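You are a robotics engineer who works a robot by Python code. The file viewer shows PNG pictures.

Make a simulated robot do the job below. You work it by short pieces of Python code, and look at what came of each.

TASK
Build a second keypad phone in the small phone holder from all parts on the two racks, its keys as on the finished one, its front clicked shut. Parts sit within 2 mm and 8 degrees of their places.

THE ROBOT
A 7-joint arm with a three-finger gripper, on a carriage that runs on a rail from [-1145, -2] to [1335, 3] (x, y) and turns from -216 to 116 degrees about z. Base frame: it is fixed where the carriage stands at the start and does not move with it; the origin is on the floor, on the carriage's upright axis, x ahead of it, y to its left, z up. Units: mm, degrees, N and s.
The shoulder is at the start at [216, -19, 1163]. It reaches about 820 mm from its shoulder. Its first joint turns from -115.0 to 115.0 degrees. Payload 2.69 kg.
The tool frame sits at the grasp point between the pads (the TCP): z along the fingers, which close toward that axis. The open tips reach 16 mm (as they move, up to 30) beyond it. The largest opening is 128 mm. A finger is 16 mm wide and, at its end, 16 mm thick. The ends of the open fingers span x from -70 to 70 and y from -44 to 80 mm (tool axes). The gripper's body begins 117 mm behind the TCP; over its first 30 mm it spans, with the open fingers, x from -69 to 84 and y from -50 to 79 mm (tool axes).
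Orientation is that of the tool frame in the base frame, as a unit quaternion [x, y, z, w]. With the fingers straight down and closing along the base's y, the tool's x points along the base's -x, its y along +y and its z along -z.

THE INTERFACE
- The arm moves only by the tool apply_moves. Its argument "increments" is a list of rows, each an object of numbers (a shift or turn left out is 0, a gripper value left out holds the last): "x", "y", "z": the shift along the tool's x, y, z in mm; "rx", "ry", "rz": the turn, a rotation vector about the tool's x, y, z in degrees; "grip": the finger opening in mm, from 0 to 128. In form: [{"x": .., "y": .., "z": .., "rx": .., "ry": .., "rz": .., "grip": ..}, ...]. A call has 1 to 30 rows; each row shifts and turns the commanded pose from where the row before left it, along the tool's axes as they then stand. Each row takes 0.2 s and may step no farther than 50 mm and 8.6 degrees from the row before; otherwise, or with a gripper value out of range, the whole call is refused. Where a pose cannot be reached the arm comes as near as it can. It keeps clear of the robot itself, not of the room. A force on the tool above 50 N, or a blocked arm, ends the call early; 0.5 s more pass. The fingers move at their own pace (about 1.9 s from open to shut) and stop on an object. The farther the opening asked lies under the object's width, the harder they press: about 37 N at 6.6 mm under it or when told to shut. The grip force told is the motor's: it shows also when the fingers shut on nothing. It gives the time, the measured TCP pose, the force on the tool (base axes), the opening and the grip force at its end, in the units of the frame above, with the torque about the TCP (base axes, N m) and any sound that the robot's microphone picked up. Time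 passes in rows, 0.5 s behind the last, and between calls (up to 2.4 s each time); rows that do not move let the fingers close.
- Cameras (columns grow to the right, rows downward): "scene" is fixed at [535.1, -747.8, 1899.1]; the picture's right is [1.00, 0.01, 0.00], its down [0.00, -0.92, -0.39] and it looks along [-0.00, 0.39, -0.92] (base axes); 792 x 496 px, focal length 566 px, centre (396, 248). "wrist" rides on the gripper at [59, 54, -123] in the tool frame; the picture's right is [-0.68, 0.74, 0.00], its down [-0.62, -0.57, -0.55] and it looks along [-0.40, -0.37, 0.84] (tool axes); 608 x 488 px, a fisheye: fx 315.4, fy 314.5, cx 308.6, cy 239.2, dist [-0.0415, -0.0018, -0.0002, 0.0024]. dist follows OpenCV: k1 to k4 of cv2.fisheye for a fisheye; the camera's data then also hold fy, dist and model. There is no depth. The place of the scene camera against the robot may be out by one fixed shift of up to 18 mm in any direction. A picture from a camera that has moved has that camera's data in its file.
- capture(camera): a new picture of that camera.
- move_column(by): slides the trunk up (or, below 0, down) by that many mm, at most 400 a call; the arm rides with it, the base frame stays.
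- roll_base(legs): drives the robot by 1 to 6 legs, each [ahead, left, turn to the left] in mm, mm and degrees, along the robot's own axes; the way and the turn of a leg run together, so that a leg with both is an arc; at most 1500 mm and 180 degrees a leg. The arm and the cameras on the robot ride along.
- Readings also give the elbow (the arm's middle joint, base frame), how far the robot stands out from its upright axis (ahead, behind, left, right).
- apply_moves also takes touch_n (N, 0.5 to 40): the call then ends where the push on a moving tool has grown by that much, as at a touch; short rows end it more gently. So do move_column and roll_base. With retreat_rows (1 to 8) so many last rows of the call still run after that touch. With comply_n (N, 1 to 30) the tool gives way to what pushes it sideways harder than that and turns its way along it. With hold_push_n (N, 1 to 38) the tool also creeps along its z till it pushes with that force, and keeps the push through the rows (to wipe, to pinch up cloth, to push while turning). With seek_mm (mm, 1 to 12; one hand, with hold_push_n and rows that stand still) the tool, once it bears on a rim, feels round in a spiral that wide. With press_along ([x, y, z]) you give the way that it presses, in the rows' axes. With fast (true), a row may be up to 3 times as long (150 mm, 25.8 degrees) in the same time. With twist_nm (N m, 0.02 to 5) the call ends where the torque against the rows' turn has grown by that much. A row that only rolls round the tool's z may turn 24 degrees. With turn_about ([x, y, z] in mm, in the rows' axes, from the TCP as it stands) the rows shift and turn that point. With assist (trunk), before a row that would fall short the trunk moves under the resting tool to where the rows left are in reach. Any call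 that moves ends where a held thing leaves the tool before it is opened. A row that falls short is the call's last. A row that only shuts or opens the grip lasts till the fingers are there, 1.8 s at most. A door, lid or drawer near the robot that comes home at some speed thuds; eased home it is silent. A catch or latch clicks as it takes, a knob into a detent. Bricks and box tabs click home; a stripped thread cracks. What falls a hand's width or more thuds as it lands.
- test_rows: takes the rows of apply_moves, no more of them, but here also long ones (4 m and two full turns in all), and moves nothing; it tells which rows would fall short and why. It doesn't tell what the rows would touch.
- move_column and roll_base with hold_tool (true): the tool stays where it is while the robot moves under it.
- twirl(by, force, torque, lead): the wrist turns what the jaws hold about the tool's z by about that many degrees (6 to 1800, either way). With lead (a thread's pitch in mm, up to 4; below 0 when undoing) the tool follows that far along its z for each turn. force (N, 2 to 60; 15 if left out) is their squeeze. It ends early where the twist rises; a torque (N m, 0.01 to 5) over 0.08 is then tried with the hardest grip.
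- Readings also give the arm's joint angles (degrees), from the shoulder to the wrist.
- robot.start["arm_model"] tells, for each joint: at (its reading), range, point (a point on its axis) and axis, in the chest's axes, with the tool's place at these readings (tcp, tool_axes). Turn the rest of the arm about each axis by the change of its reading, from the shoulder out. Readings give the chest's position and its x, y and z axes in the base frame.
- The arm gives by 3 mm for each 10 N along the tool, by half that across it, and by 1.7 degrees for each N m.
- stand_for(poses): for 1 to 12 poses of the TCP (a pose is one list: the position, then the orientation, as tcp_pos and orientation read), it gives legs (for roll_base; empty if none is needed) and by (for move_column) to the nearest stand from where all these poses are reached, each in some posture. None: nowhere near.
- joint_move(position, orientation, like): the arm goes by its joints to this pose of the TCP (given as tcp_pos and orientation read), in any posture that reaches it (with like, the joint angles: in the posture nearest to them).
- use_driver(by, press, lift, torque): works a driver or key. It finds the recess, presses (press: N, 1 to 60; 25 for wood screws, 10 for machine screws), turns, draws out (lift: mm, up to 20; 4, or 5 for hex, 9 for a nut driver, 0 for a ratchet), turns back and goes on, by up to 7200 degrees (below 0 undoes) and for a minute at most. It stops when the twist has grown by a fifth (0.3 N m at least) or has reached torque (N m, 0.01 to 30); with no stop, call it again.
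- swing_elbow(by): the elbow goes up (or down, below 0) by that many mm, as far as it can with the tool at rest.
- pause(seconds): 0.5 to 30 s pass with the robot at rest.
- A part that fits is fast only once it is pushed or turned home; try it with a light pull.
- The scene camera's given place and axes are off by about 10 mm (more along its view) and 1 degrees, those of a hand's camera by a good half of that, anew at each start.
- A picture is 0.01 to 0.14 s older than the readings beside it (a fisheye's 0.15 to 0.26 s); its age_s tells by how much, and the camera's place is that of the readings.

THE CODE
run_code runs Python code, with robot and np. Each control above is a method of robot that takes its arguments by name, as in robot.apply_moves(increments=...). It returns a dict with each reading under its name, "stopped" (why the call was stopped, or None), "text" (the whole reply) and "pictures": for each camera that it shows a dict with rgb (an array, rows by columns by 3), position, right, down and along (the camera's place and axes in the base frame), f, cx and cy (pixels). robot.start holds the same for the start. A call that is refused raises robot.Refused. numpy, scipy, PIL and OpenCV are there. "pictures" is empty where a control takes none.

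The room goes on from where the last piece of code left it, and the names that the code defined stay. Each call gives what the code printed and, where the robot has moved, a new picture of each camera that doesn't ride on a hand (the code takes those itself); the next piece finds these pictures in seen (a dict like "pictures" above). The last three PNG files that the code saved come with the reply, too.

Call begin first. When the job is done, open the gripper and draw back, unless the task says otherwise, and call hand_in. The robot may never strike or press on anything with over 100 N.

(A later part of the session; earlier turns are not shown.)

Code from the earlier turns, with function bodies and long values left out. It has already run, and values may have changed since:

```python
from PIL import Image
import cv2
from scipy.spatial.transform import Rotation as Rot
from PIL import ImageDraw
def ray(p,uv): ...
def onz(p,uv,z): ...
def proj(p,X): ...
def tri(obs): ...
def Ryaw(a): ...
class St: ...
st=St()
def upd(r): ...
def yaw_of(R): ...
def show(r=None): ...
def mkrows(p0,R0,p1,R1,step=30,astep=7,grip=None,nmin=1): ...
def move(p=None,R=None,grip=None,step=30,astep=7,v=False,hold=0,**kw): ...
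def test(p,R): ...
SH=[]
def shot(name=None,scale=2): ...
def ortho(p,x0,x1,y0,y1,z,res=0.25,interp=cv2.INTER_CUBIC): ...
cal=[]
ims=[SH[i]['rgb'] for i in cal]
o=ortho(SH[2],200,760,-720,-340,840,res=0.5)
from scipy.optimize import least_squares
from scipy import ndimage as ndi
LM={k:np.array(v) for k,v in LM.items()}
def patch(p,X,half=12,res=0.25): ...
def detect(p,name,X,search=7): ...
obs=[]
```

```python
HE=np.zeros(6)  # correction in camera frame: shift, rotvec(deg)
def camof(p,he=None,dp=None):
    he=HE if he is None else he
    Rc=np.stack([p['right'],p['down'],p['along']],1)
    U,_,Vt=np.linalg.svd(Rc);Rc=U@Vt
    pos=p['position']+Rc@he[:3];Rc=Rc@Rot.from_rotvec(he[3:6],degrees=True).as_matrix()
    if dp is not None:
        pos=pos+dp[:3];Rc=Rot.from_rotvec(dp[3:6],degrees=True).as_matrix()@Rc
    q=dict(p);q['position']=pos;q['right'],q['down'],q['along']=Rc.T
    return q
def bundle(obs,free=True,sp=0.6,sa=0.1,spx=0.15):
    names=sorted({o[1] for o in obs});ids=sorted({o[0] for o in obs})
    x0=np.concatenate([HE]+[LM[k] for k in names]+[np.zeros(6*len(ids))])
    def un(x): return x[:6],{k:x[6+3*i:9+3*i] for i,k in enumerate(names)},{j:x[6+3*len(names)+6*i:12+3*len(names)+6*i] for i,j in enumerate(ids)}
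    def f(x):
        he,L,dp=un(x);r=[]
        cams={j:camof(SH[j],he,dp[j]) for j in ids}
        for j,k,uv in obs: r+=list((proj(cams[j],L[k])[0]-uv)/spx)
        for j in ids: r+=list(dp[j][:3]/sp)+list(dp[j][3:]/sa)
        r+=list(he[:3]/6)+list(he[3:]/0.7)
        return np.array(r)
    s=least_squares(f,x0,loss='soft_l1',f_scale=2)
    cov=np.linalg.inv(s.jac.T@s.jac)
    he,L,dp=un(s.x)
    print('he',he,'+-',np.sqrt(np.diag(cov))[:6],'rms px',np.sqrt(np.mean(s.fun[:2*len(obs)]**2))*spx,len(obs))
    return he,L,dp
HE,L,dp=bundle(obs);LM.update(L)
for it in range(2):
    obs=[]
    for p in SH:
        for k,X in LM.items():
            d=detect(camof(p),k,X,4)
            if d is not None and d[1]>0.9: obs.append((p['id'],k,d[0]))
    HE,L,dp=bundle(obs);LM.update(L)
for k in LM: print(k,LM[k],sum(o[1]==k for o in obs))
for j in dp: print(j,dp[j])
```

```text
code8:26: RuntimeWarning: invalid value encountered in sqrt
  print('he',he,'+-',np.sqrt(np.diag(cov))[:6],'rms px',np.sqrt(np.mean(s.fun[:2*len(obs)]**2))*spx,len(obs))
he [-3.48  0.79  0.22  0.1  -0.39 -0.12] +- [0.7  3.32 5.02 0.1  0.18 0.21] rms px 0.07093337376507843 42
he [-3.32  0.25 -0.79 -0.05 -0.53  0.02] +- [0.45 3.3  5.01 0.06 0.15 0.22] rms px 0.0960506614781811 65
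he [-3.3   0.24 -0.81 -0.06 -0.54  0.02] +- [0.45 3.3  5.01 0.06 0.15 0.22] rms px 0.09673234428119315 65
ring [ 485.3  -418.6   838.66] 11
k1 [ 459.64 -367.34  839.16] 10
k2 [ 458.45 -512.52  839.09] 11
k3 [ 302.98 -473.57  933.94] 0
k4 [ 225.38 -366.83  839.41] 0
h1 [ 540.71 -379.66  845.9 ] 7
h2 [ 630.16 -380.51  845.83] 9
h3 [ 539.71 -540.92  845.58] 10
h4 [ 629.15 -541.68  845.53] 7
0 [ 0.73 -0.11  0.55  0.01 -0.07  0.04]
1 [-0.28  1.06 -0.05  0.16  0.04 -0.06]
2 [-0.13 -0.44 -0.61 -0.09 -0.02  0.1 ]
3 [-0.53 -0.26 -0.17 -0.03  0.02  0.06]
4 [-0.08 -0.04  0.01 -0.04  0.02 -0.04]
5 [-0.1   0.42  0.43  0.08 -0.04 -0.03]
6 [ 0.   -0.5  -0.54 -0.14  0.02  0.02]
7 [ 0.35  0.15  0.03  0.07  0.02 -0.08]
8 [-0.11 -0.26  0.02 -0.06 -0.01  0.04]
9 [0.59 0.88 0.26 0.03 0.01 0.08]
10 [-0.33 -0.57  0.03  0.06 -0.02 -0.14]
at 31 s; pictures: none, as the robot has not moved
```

```python
move((520,-470,1010),-30)
move((520,-470,1010),-90)
r=upd(robot.move_column(by=-90,hold_tool=True));show()
print(r['text'])
def Rt(yaw,ax,ang): return Rot.from_rotvec(np.array(ax,float)/np.linalg.norm(ax)*ang,degrees=True).as_matrix()@Ryaw(yaw)
cal=[]
for pos,R in [((480,-450,960),Rt(-90,(1,0,0),25)),((500,-450,960),Rt(-90,(1,0,0),-25)),((500,-450,950),Rt(-90,(0,1,0),25)),((500,-450,950),Rt(-90,(0,1,0),-25)),((500,-450,940),Rt(-135,(0,1,0),-30)),((480,-450,940),Rt(-135,(0,1,0),25))]:
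    t=test(pos,R)
    if 'every row' not in t: print(t);continue
    move(pos,R,hold=3,v=True);cal.append(shot()['id'])
move((480,-450,960),-90,hold=2,v=True)
ims=[SH[i]['rgb'] for i in cal]
while len(ims)<6: ims.append(ims[0]*0)
Image.fromarray(np.vstack([np.hstack(ims[i:i+3]) for i in (0,3)])).save('a.png')
```

```text
t 37.4 p [ 519.6 -470.  1011.5] yaw -89.8 z [0.001, -0.001, -1.0] w 128.0 ff 0.0 F [0.3, 0.3, -0.2] q [14.0, 1.7, 3.0, 117.3, -19.2, 70.2, -35.6] stop None
time: 37.4
tcp_pos: [519.6, -470.0, 1011.5]
orientation: [0.706, 0.708, 0.0, 0.001]
contact_force: [0.3, 0.3, -0.2]
ft_torque: [0.02, 0.0, 0.0]
width: 128.0
finger_force: 0.0
joint angles: [14.0, 1.7, 3.0, 117.3, -19.2, 70.2, -35.6]
elbow: [577.5, -258.2, 1377.8]
trunk travel left (down, up): [-710.0, 280.0]
robot x, y, heading: [627.2, -0.0, -90.4]
stands out: [552.0, 218.0, 914.0, 1988.0]
chest position: [632.7, 1.5, 1093.6]
chest axes: [[-0.0061, -1.0, -0.0001], [1.0, -0.0061, 0.0], [0.0, -0.0001, 1.0]]
t 38.9 p [ 478.9 -448.1  959.5] yaw -89.9 z [-0.003, 0.428, -0.904] w 128.0 ff 0.0 F [-0.1, 0.9, 0.4] q [15.7, 0.5, 28.8, 99.1, -34.5, 91.4, -40.5] stop None
   > mean force: [-0.15, -0.12, 0.06]
   > joints allow a turn about the tool's z of: [280.0, -130.0]
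t 41.8 p [ 500.9 -452.1  958.5] yaw -90.1 z [-0.003, -0.425, -0.905] w 128.0 ff 0.0 F [-0.2, -0.3, -0.1] q [-5.4, 56.0, -2.7, 147.0, 39.0, 31.1, -99.7] stop None
   > mean force: [-0.51, 0.16, -0.09]
   > joints allow a turn about the tool's z of: [270.0, -70.0]
t 43.8 p [ 500.5 -448.5  951.2] yaw -89.9 z [-0.422, -0.003, -0.906] w 128.0 ff 0.0 F [0.4, 0.0, 0.1] q [-40.9, 63.8, 16.5, 122.8, -51.1, 43.0, -2.9] stop None
   > mean force: [-0.36, 0.02, 0.35]
   > joints allow a turn about the tool's z of: [190.0, -180.0]
t 46.1 p [ 497.9 -450.8  949.7] yaw -90.2 z [0.423, -0.003, -0.906] w 128.0 ff 0.0 F [1.0, 0.5, 0.2] q [-2.3, 49.5, 25.3, 108.0, -4.1, 78.9, -80.0] stop None
   > mean force: [-0.28, -0.04, 0.14]
   > joints allow a turn about the tool's z of: [260.0, -90.0]
t 48.2 p [ 500.4 -450.7  939.6] yaw -134.8 z [0.504, 0.005, -0.864] w 128.0 ff 0.1 F [0.2, 0.2, 0.0] q [-4.7, 54.5, 31.1, 103.5, -4.7, 84.2, -40.4] stop None
   > mean force: [-0.24, 0.07, 0.1]
   > joints allow a turn about the tool's z of: [210.0, -130.0]
t 50.7 p [ 481.6 -450.3  941.2] yaw -135.0 z [-0.424, 0.004, -0.906] w 128.0 ff 0.0 F [-0.2, -0.7, -0.1] q [-43.2, 69.3, 20.2, 119.7, -51.6, 41.4, 40.7] stop None
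   > mean force: [-0.32, 0.12, -0.05]
   > joints allow a turn about the tool's z of: [150.0, -230.0]
t 53.1 p [ 481.3 -447.9  959.2] yaw -90.3 z [0.001, -0.004, -1.0] w 128.0 ff 0.0 F [-0.4, 0.0, 1.1] q [-13.6, 51.9, 13.3, 117.2, -15.0, 57.5, -54.0] stop None
   > mean force: [-0.01, -0.07, 0.05]
   > joints allow a turn about the tool's z of: [230.0, -130.0]
at 53 s; pictures: scene, a.png
```

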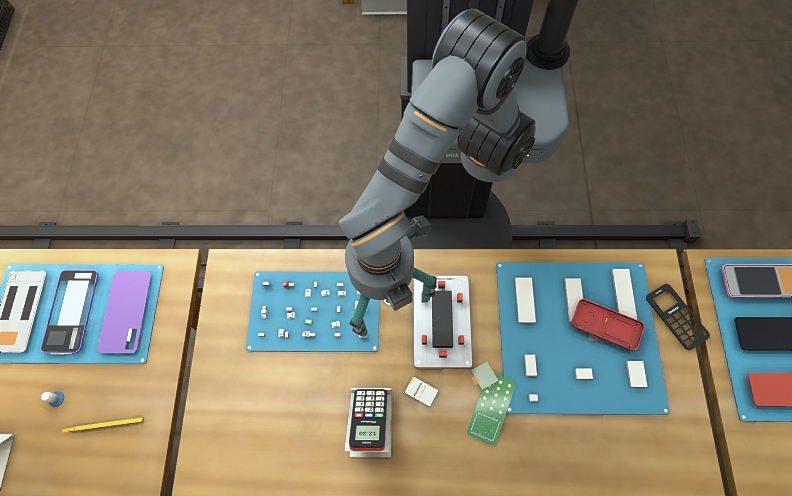

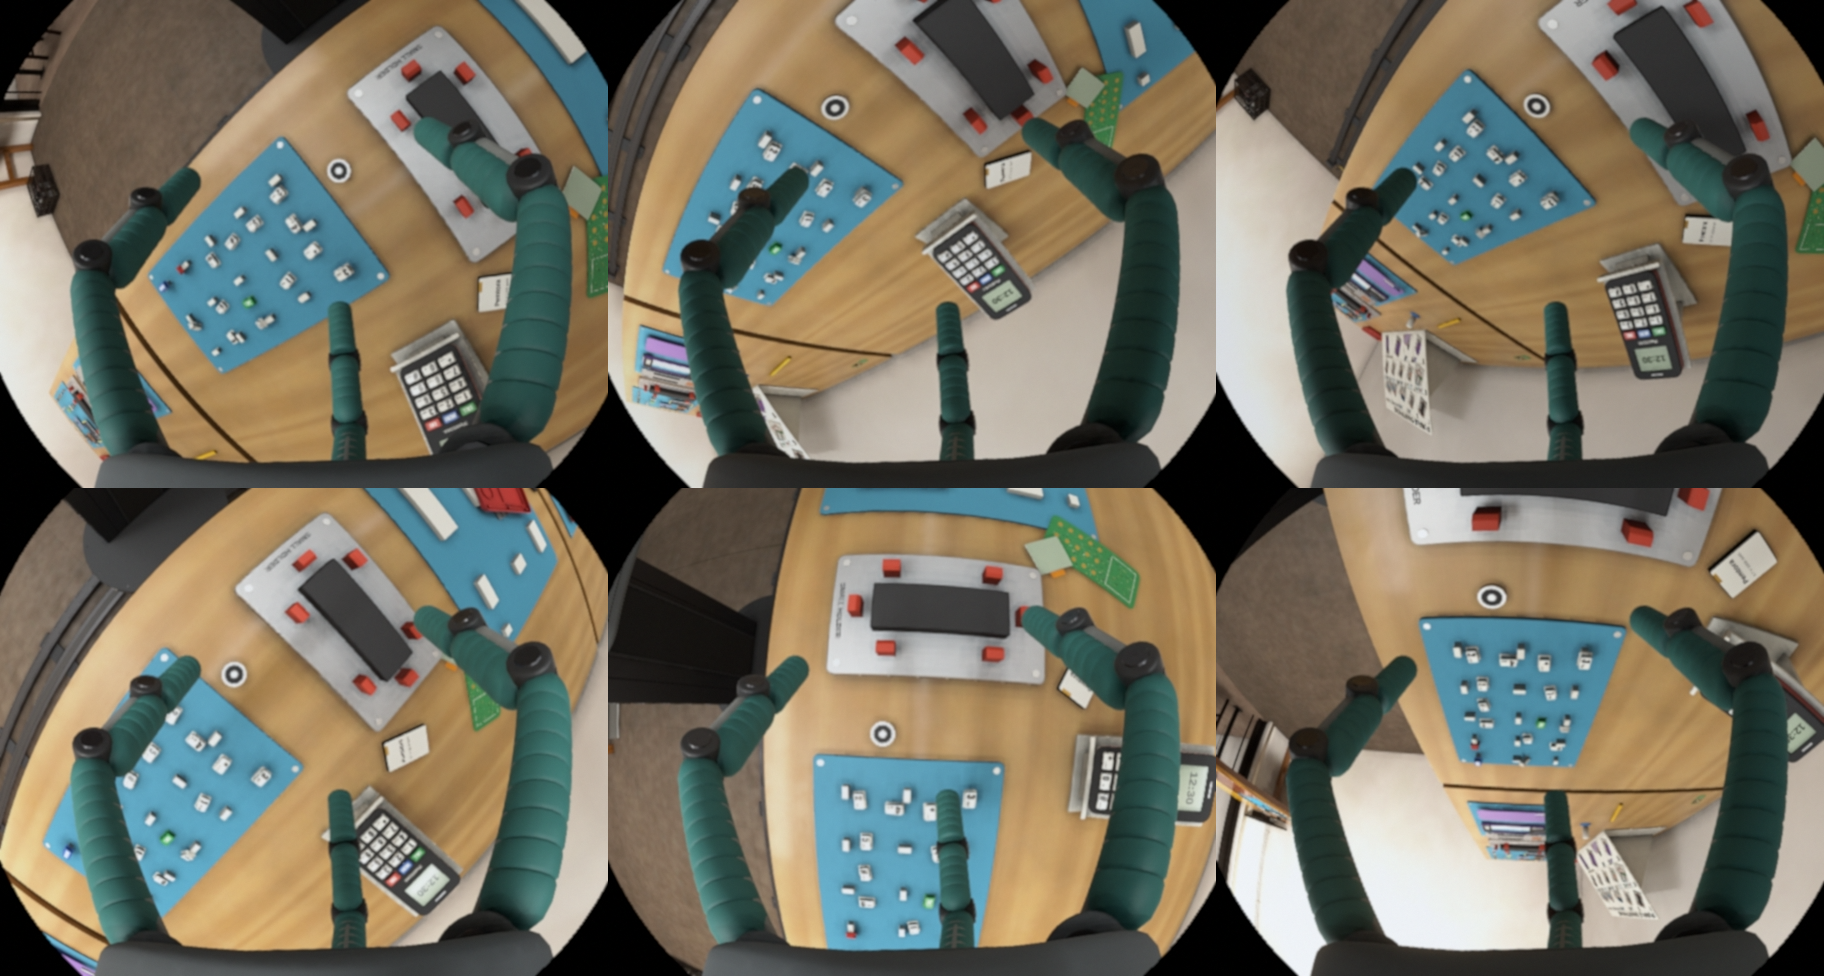

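```python
LM['k3']=np.array([224.4,-512,839.2])
def redetect(ids=None,thr=0.9,search=4):
    obs=[]
    for p in SH:
        if ids is not None and p['id'] not in ids: continue
        for k,X in LM.items():
            d=detect(camof(p),k,X,search)
            if d is not None and d[1]>thr: obs.append((p['id'],k,d[0]))
    return obs
keys_ids=[]
for pos,yaw in [((400,-440,900),-90),((300,-440,900),-90),((250,-440,900),-45),((330,-400,900),-45),((420,-400,900),-45),((330,-480,900),-45)]:
    move(pos,yaw,hold=3,v=True);keys_ids.append(shot()['id'])
for it in range(2):
    obs=redetect();HE,L,dp=bundle(obs);LM.update(L)
for k in LM: print(k,LM[k],sum(o[1]==k for o in obs))
for j in dp: print(j,dp[j])
ims=[SH[i]['rgb'] for i in keys_ids]
Image.fromarray(np.vstack([np.hstack(ims[i:i+3]) for i in (0,3)])).save('a.png')
```

```text
t 54.6 p [ 399.2 -440.7  899.6] yaw -89.8 z [-0.004, -0.001, -1.0] w 128.0 ff 0.0 F [-1.5, 0.0, 0.4] q [-5.7, 52.8, 25.8, 114.1, -12.3, 46.4, -59.6] stop None
   > mean force: [-0.14, 0.36, -0.41]
   > joints allow a turn about the tool's z of: [240.0, -120.0]
t 56.2 p [ 298.9 -443.6  899.9] yaw -90.0 z [0.0, 0.003, -1.0] w 128.0 ff 0.2 F [0.5, 0.0, 1.1] q [4.3, 49.9, 35.5, 95.8, -15.3, 57.0, -69.8] stop None
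   > mean force: [-0.27, -0.42, 0.22]
   > joints allow a turn about the tool's z of: [250.0, -110.0]
t 58.3 p [ 250.1 -439.   899.2] yaw -44.9 z [0.003, 0.003, -1.0] w 128.0 ff 0.0 F [-0.3, 0.7, 0.6] q [16.5, 38.9, 38.0, 91.1, -16.1, 59.7, -116.9] stop None
   > mean force: [-0.07, 0.18, -0.24]
   > joints allow a turn about the tool's z of: [300.0, -60.0]
t 59.8 p [ 332.7 -398.9  900.5] yaw -44.9 z [-0.002, -0.006, -1.0] w 128.0 ff 0.1 F [-0.6, -0.1, -1.1] q [7.3, 49.1, 26.1, 114.2, -11.8, 45.8, -113.8] stop None
   > mean force: [0.5, 0.49, -0.15]
   > joints allow a turn about the tool's z of: [290.0, -60.0]
t 61.3 p [ 419.3 -399.   901.4] yaw -44.9 z [-0.003, 0.003, -1.0] w 128.0 ff 0.1 F [0.1, 1.3, -0.1] q [-2.5, 51.9, 18.9, 127.0, -10.6, 39.6, -104.6] stop None
   > mean force: [0.45, -0.3, 0.0]
   > joints allow a turn about the tool's z of: [280.0, -70.0]
t 63.0 p [ 327.5 -480.4  898.4] yaw -45.0 z [0.001, 0.002, -1.0] w 128.0 ff 0.0 F [-0.2, -0.3, -0.5] q [8.1, 38.2, 34.7, 97.9, -14.8, 55.5, -106.4] stop None
   > mean force: [-0.1, -0.7, -0.13]
   > joints allow a turn about the tool's z of: [290.0, -70.0]
he [-3.98  3.82 -6.63 -0.02 -0.25 -0.36] +- [0.29 0.51 0.79 0.05 0.07 0.09] rms px 0.09549311067434908 101
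he [-4.01  4.09 -7.1  -0.02 -0.26 -0.35] +- [0.27 0.42 0.63 0.04 0.06 0.08] rms px 0.10104973035421959 121
ring [ 485.04 -418.7   844.75] 21
k1 [ 458.78 -367.44  845.11] 19
k2 [ 458.82 -513.29  844.94] 20
k3 [ 223.02 -513.13  844.63] 3
k4 [ 223.4  -367.46  844.97] 4
h1 [ 540.45 -379.15  851.75] 14
h2 [ 630.28 -379.21  851.85] 13
h3 [ 540.75 -541.13  851.64] 16
h4 [ 630.76 -541.22  851.35] 11
0 [ 1.76 -0.19  1.3   0.01 -0.11  0.05]
1 [ 0.25  0.43  0.18  0.09 -0.04 -0.05]
2 [-0.09 -0.45 -0.52 -0.08 -0.02  0.11]
3 [-0.35 -0.21 -0.3  -0.    0.04  0.09]
4 [ 0.03  0.07  0.03 -0.01  0.01 -0.03]
5 [ 0.    0.65  0.29  0.09 -0.06 -0.01]
6 [ 0.16 -0.42 -0.48 -0.15 -0.02  0.03]
7 [ 0.46  0.19 -0.12  0.1   0.02 -0.07]
8 [-0.04 -0.33 -0.14 -0.06 -0.01  0.06]
9 [ 0.6   0.76  0.26  0.02 -0.01  0.1 ]
10 [-0.39 -0.56 -0.2   0.06 -0.05 -0.12]
11 [-0.68  0.2   0.11  0.02  0.05 -0.06]
12 [-0.86  0.16 -1.09  0.02  0.07 -0.01]
13 [-0.61 -0.26 -0.55 -0.05  0.05 -0.07]
14 [-0.71 -0.16  0.87 -0.15  0.    0.13]
15 [-0.06 -0.81  0.06  0.02 -0.06 -0.17]
16 [-0.14  0.54 -0.42  0.02  0.01 -0.05]
17 [ 0.48  0.25  1.05 -0.03 -0.04  0.  ]
18 [ 0.35 -0.12 -0.32  0.01 -0.04  0.03]
19 [ 0.25  0.19  0.17  0.01 -0.03  0.12]
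20 [ 0.01  0.48  0.4   0.01 -0.03 -0.  ]
21 [ 0.08 -0.49 -0.96 -0.05  0.15 -0.  ]
22 [-0.04  0.08  0.69  0.12 -0.07 -0.15]
at 63 s; pictures: scene, a.png
```

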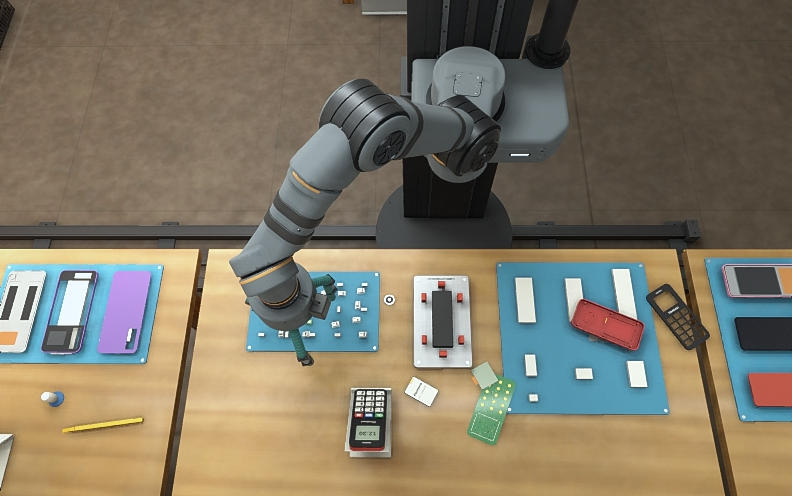

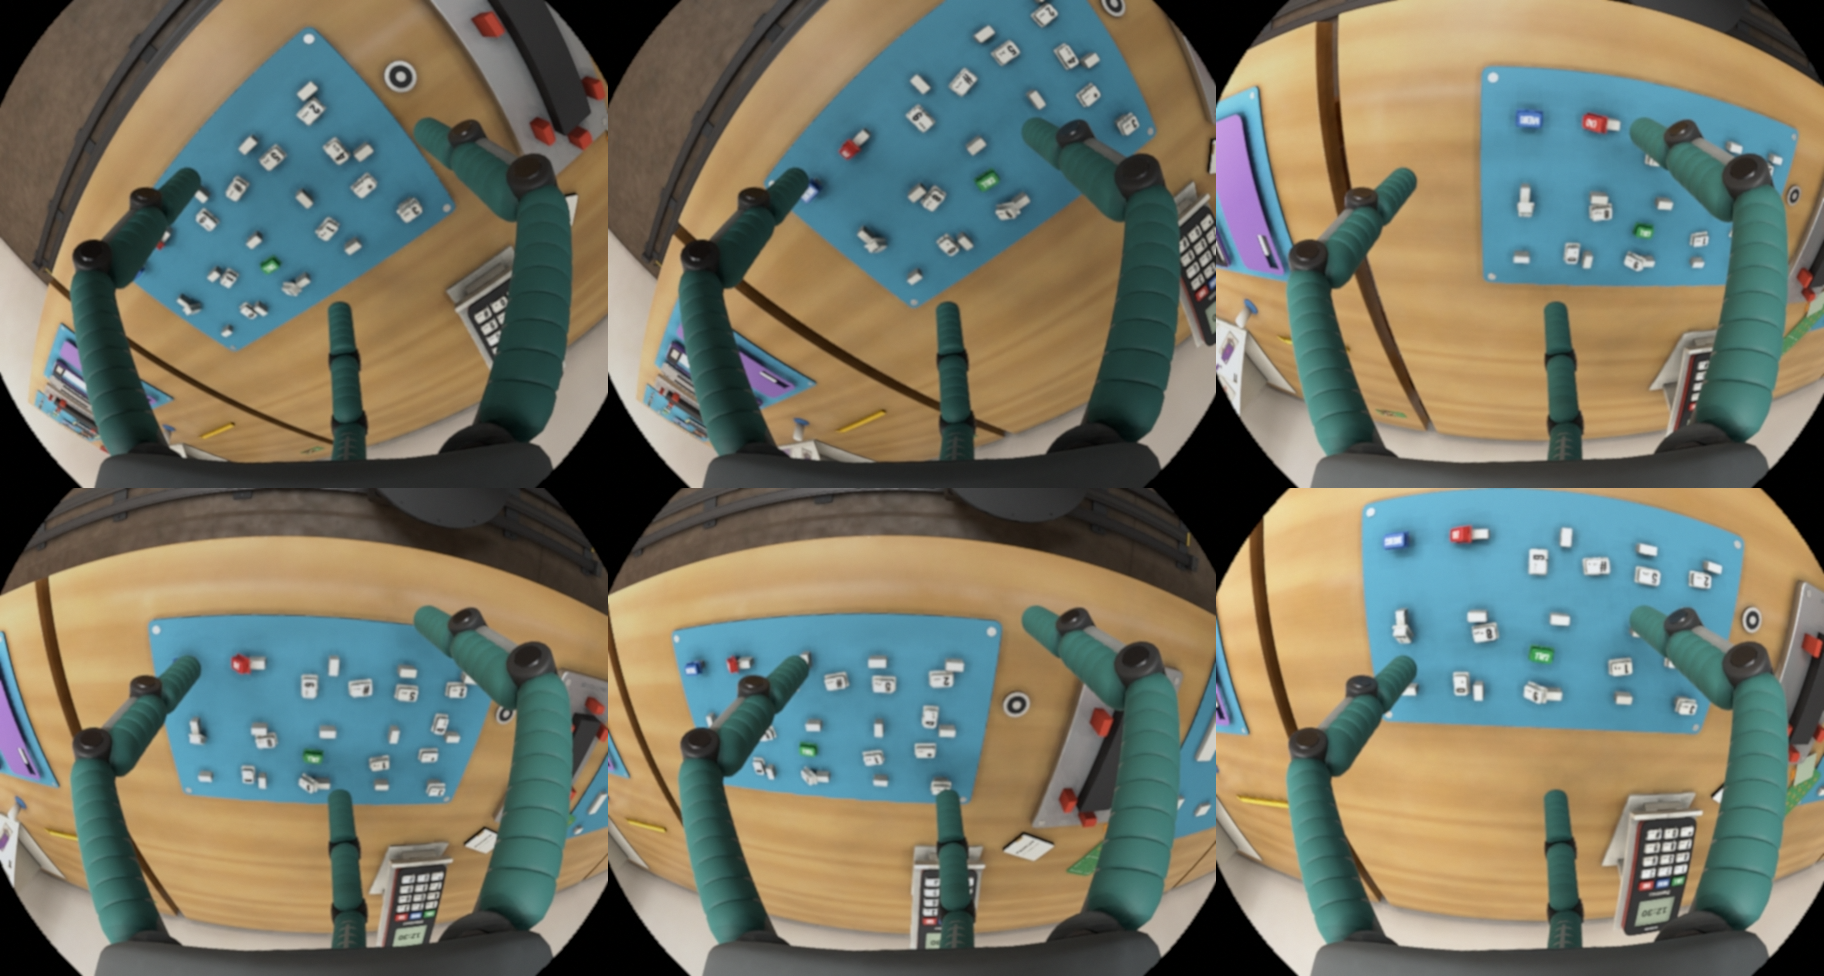

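```python
DP=dict(dp)
def C(i):
    if not np.isscalar(i): i=i['id']
    return camof(SH[i],HE,DP.get(i))
def grid(o,x0,y1,res,step=10,col=(255,255,0)):
    im=Image.fromarray(o);d=ImageDraw.Draw(im)
    for x in np.arange(np.ceil(x0/step)*step,x0+o.shape[1]*res,step):
        u=(x-x0)/res;d.line([(u,0),(u,6)],fill=col);d.text((u+2,6),'%d'%x,fill=col)
    for y in np.arange(np.floor(y1/step)*step,y1-o.shape[0]*res,-step):
        v=(y1-y)/res;d.line([(0,v),(6,v)],fill=col);d.text((8,v-5),'%d'%y,fill=col)
    return np.array(im)
def sharp(rgb,a=1.2,s=1.2):
    f=rgb.astype(np.float32);return np.clip(f+a*(f-cv2.GaussianBlur(f,(0,0),s)),0,255).astype(np.uint8)
def O(i,x0,x1,y0,y1,z,res=0.2,g=10,sh=1.0):
    c=C(i);c['rgb']=sharp(c['rgb'],sh) if sh else c['rgb']
    o=ortho(c,x0,x1,y0,y1,z,res)
    return grid(o,x0,y1,res,g) if g else o
def save(a,n='a.png'): Image.fromarray(a).save(n)
save(O(22,215,470,-520,-360,851,0.16),'a.png')
save(O(17,215,470,-520,-360,851,0.16),'b.png')
save(O(18,215,470,-520,-360,851,0.16),'c.png')
```

```text
at 63 s; pictures: a.png, b.png, c.png
```

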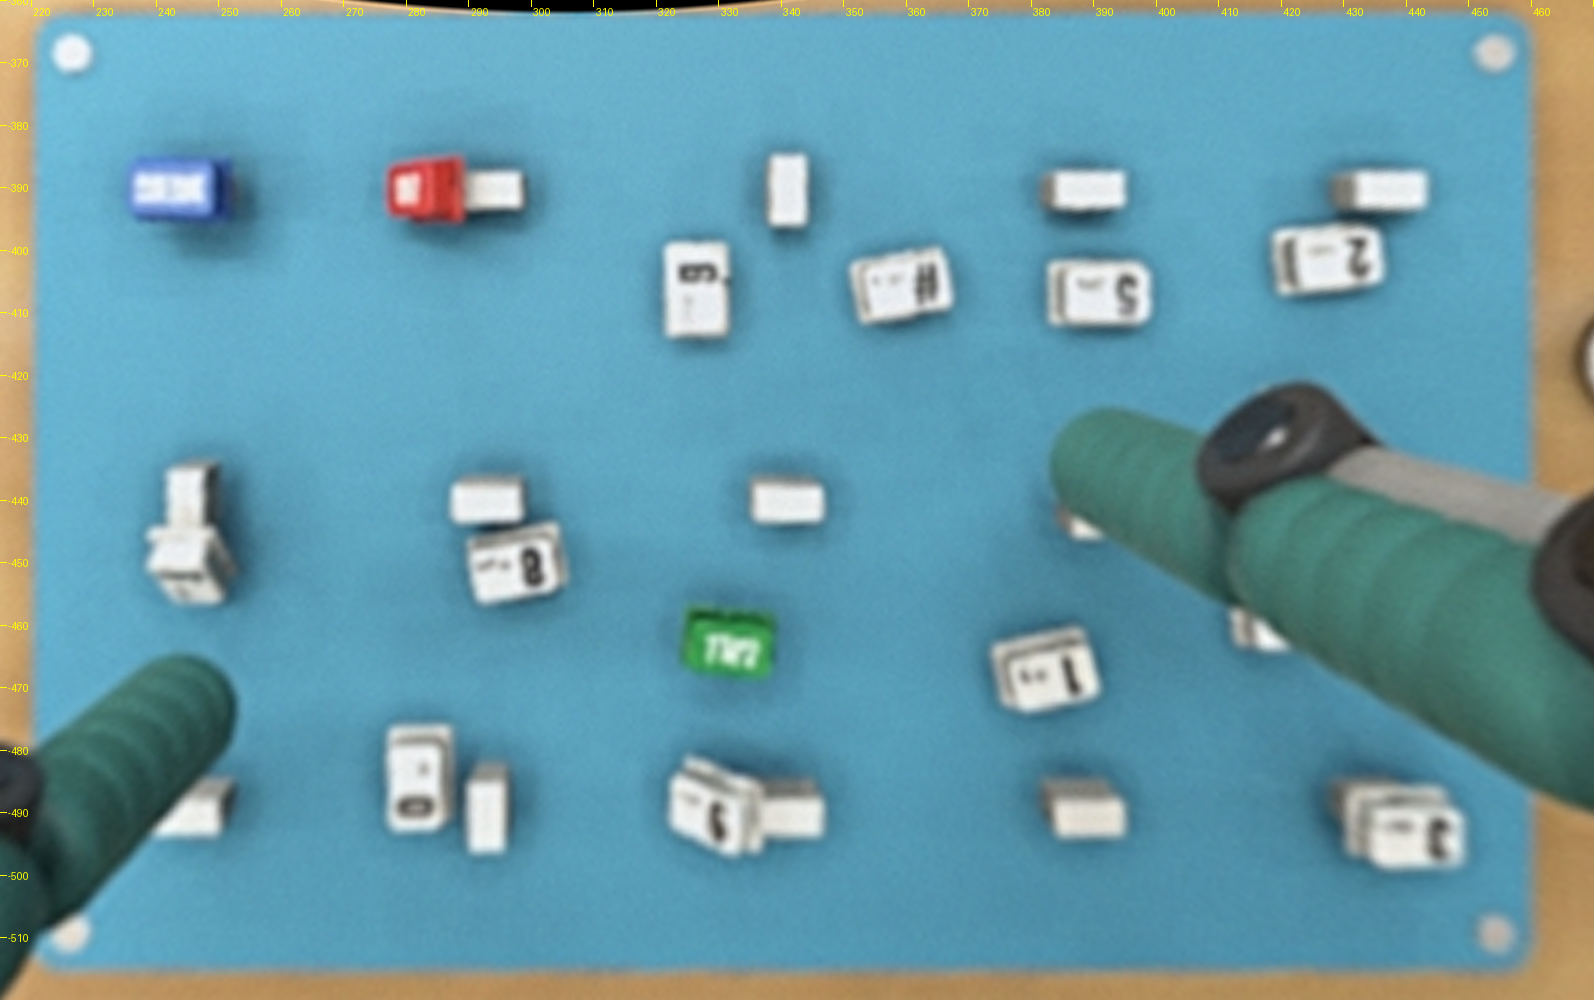

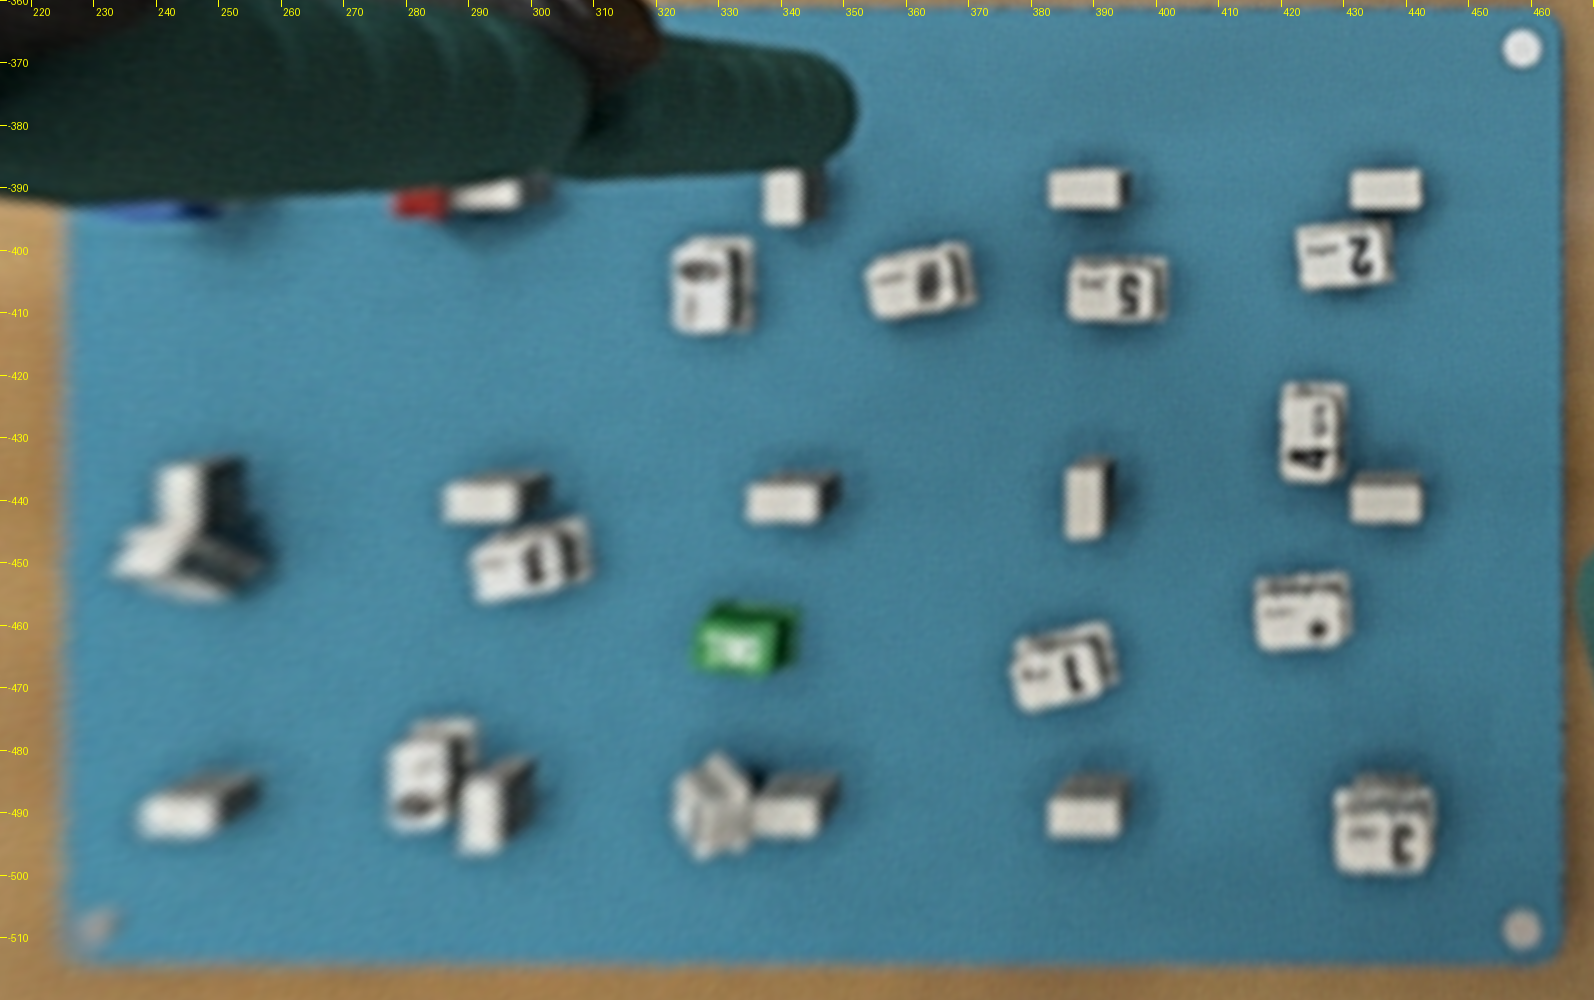

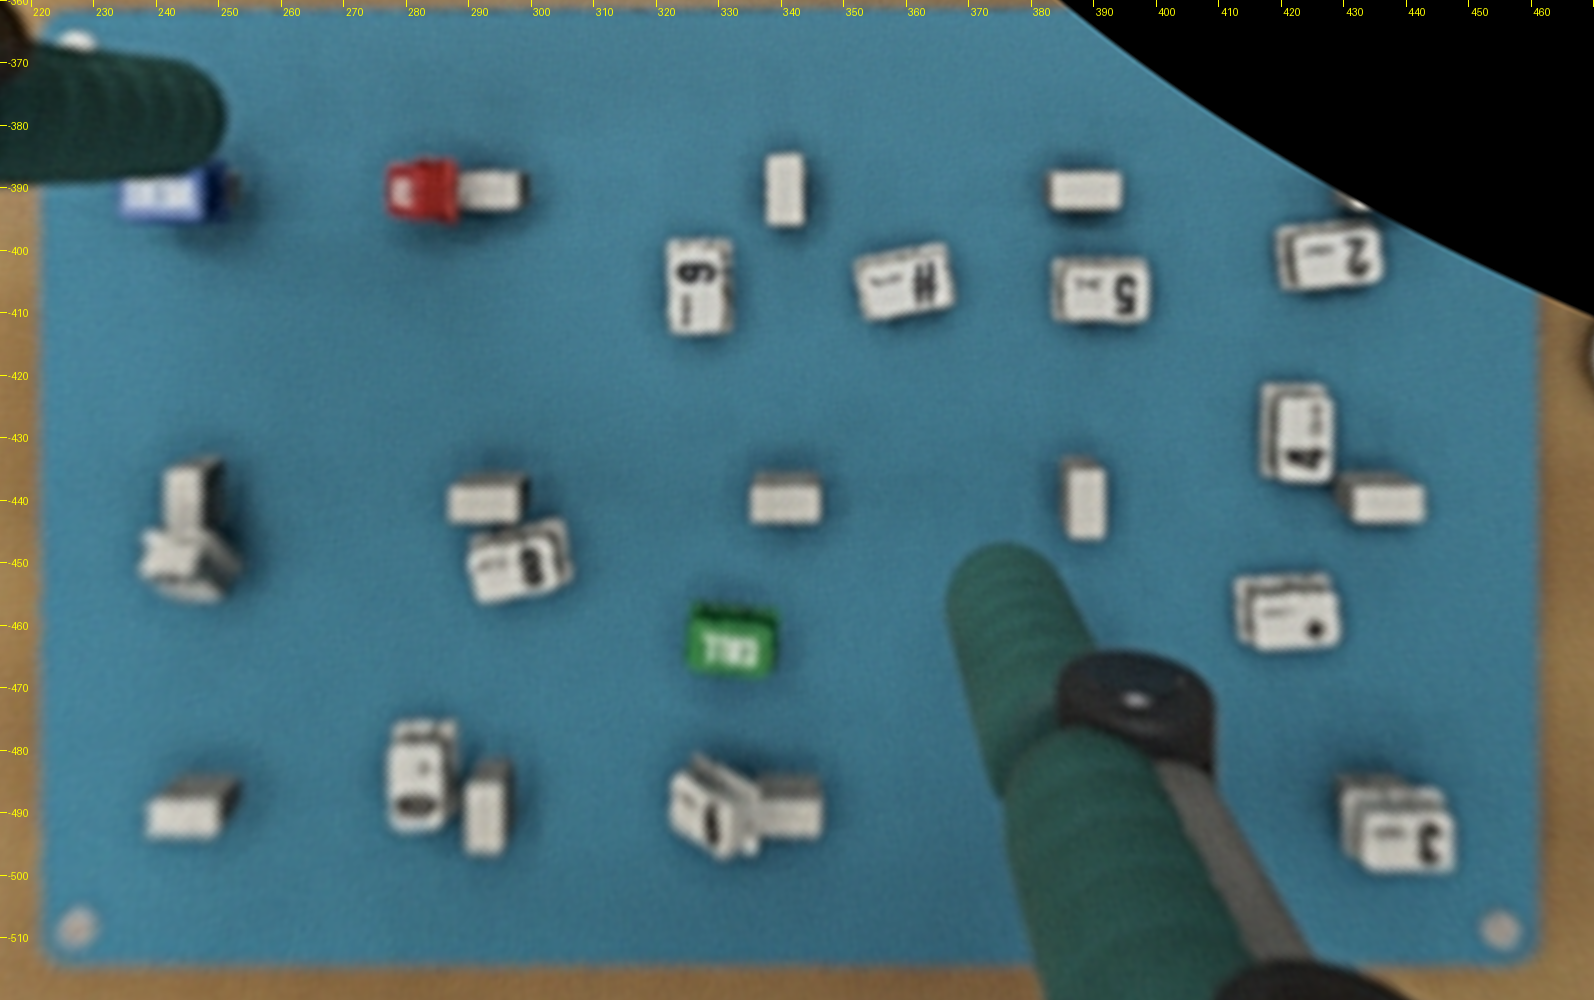

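```python
move((400,-440,930),-45)
ids=[]
for pos,yaw in [((585,-480,915),-45),((585,-460,915),-135),((620,-590,900),-135),((690,-610,900),-45),((780,-560,915),-90),((900,-480,915),-90),((1000,-460,915),-90),((900,-440,915),-45),((900,-480,915),-180)]:
    move(pos,yaw,hold=3,v=True);ids.append(shot()['id'])
print(ids)
ims=[SH[i]['rgb'] for i in ids]
Image.fromarray(np.vstack([np.hstack(ims[i:i+3]) for i in (0,3,6)])).save('a.png')
```

```text
t 66.4 p [ 585.  -482.5  914.8] yaw -44.9 z [0.001, 0.002, -1.0] w 128.0 ff 0.2 F [0.5, -0.6, -0.4] q [-22.0, 42.2, 18.3, 122.6, -11.8, 45.5, -77.5] stop None
   > mean force: [0.42, 0.08, 0.18]
   > joints allow a turn about the tool's z of: [260.0, -100.0]
t 69.7 p [ 586.2 -461.2  915.1] yaw -135.2 z [0.007, -0.001, -1.0] w 128.0 ff 0.1 F [0.0, 0.6, -0.3] q [-31.7, 57.3, 18.4, 122.6, -11.1, 45.4, 6.9] stop None
   > mean force: [0.1, 0.1, 0.44]
   > joints allow a turn about the tool's z of: [170.0, -190.0]
t 71.6 p [ 616.8 -587.2  899.9] yaw -135.2 z [-0.003, 0.001, -1.0] w 128.0 ff 0.0 F [-0.5, -0.1, 1.0] q [-27.8, 39.8, 36.5, 93.6, -15.7, 58.3, 17.3] stop None
   > mean force: [0.17, -0.61, 0.1]
   > joints allow a turn about the tool's z of: [160.0, -200.0]
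t 74.9 p [ 692.7 -612.7  900.8] yaw -44.8 z [-0.004, 0.002, -1.0] w 128.0 ff 0.1 F [-0.5, -0.4, 0.9] q [-21.9, 21.1, 37.7, 90.9, -16.4, 60.1, -60.6] stop None
   > mean force: [0.08, 0.15, -0.13]
   > joints allow a turn about the tool's z of: [250.0, -120.0]
t 77.0 p [ 778.2 -559.5  914.2] yaw -90.1 z [0.003, -0.003, -1.0] w 128.0 ff 0.0 F [0.8, 0.2, -0.1] q [-37.2, 29.0, 31.2, 99.8, -14.9, 57.0, -7.4] stop None
   > mean force: [0.15, 0.21, -0.04]
   > joints allow a turn about the tool's z of: [190.0, -180.0]
t 78.9 p [ 901.1 -479.8  914. ] yaw -90.1 z [0.0, 0.003, -1.0] w 128.0 ff 0.1 F [-0.5, -1.0, 0.5] q [-54.6, 31.0, 28.3, 105.5, -14.3, 54.1, 9.0] stop None
   > mean force: [0.1, 0.37, -0.08]
   > joints allow a turn about the tool's z of: [170.0, -190.0]
t 80.5 p [1002.  -459.2  916.1] yaw -90.1 z [0.001, 0.001, -1.0] w 128.0 ff 0.0 F [0.3, -0.3, -0.6] q [-59.6, 23.1, 34.7, 93.0, -16.4, 61.3, 19.6] stop None
   > mean force: [0.58, 0.23, 0.04]
   > joints allow a turn about the tool's z of: [160.0, -200.0]
t 82.5 p [ 897.5 -441.2  914.1] yaw -44.9 z [-0.004, -0.009, -1.0] w 128.0 ff 0.1 F [-0.6, 0.2, -0.8] q [-50.0, 21.8, 21.2, 118.4, -12.8, 46.7, -28.8] stop None
   > mean force: [-0.35, 0.0, 0.18]
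   > joints allow a turn about the tool's z of: [210.0, -160.0]
t 87.2 p [ 900.1 -479.4  914.8] yaw 180.0 z [0.002, 0.006, -1.0] w 128.0 ff 0.1 F [0.2, -0.3, -0.3] q [-63.6, 43.3, 30.5, 100.9, -14.8, 57.0, 94.4] stop None
   > mean force: [0.08, 0.01, -0.32]
   > joints allow a turn about the tool's z of: [80.0, -280.0]
[23, 24, 25, 26, 27, 28, 29, 30, 31]
at 87 s; pictures: scene, a.png
```

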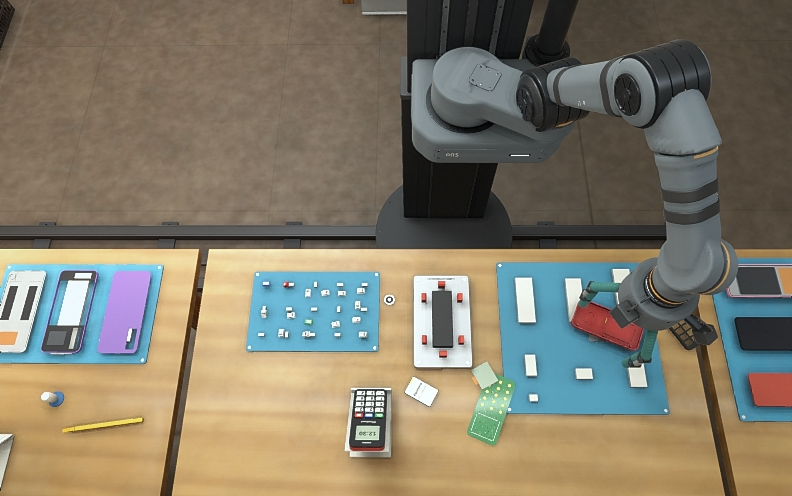

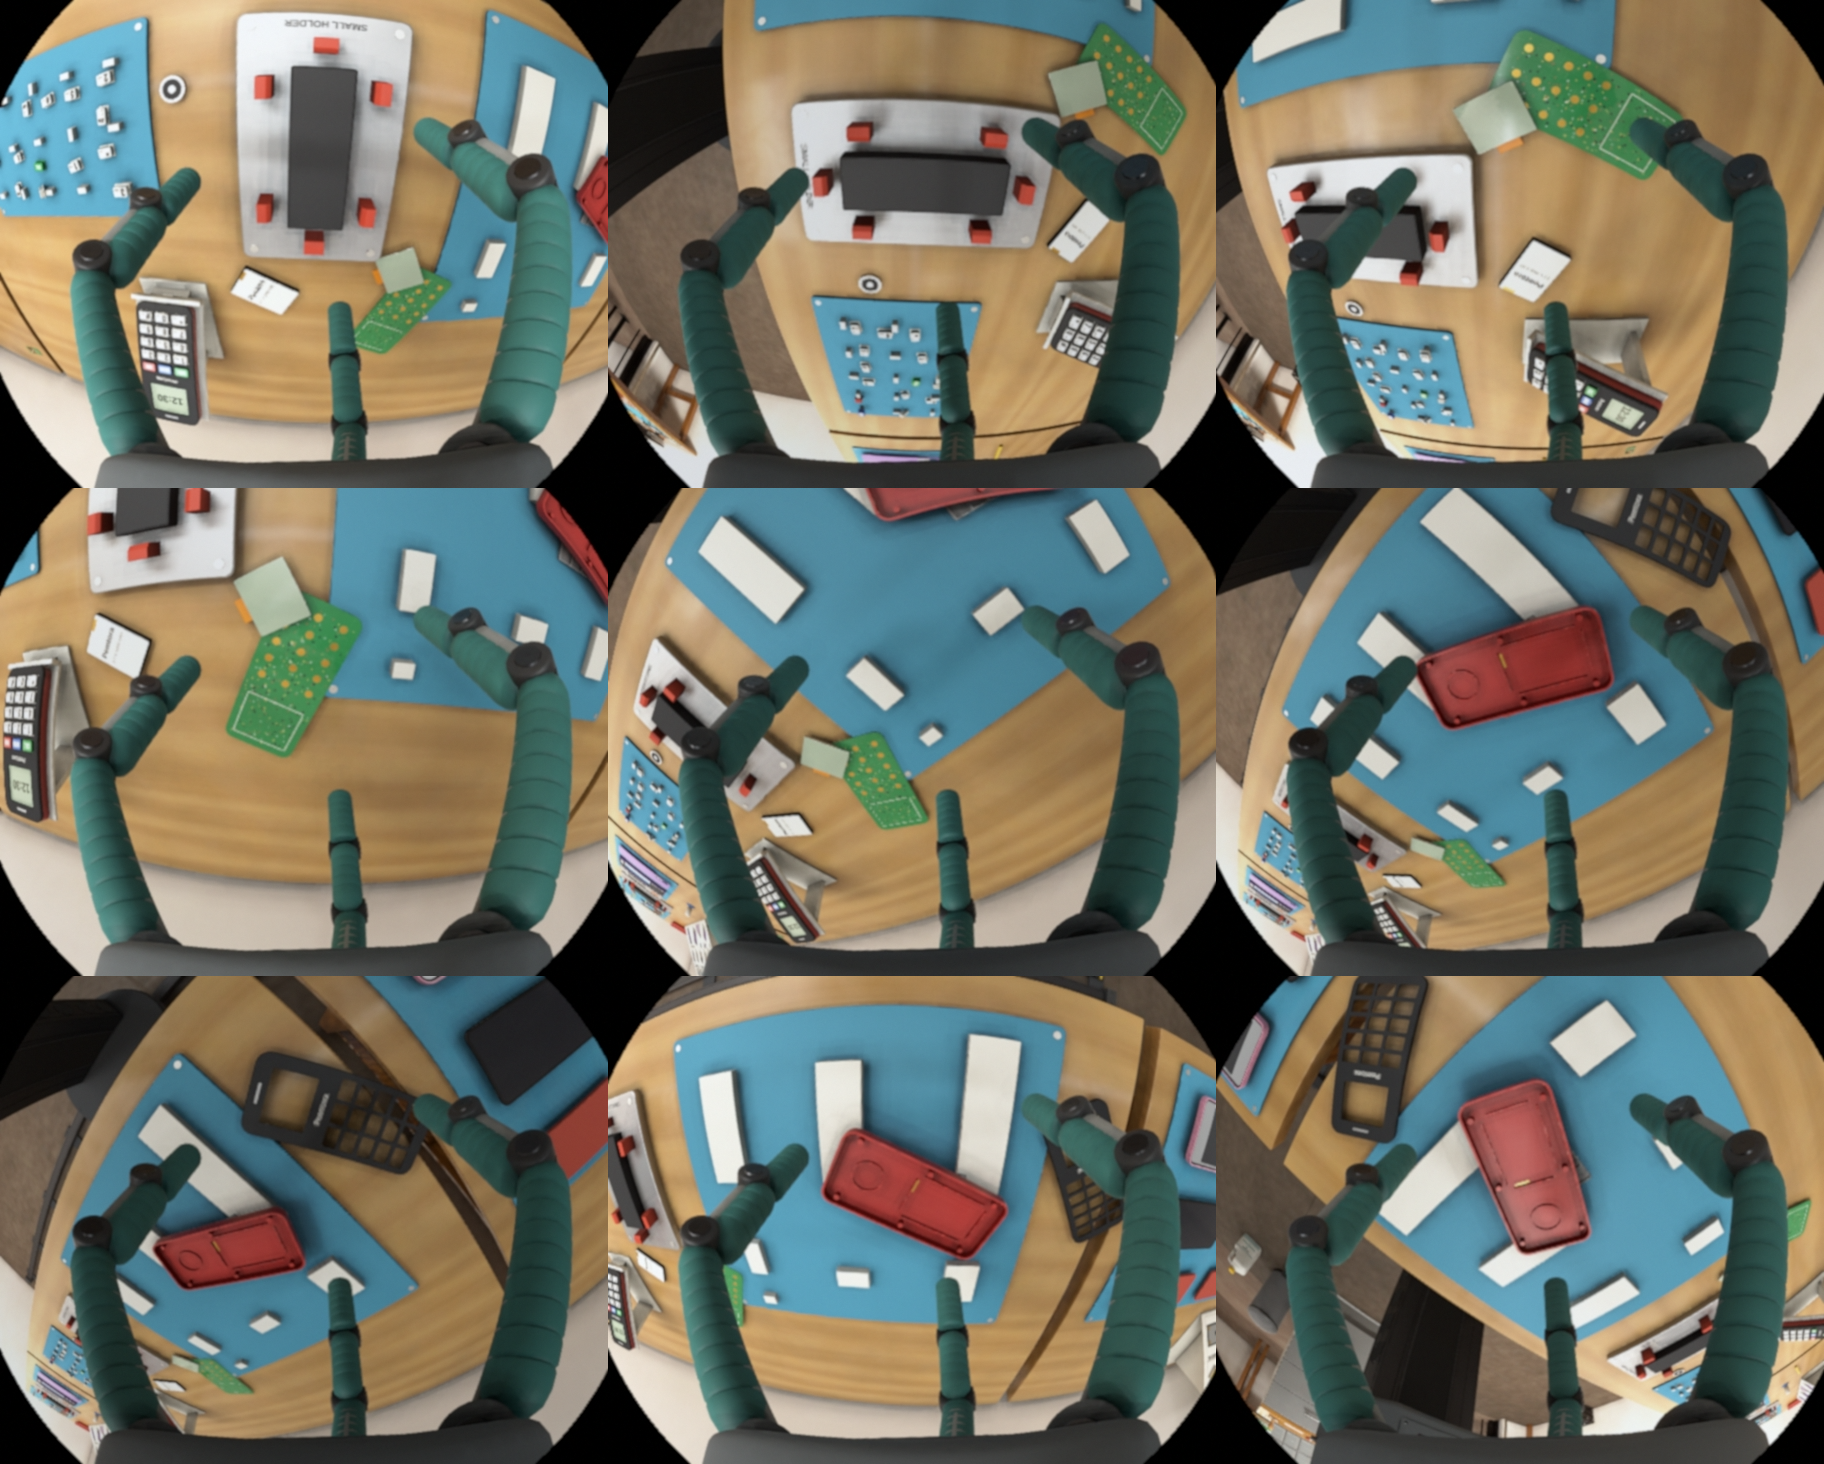

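```python
save(O(28,830,1000,-530,-400,862,0.125),'a.png')
save(np.hstack([O(27,840,960,-540,-420,848,0.16),O(31,840,960,-540,-420,848,0.16)]),'b.png')
save(O(26,500,760,-700,-520,846,0.16),'c.png')
```

```text
at 87 s; pictures: a.png, b.png, c.png
```

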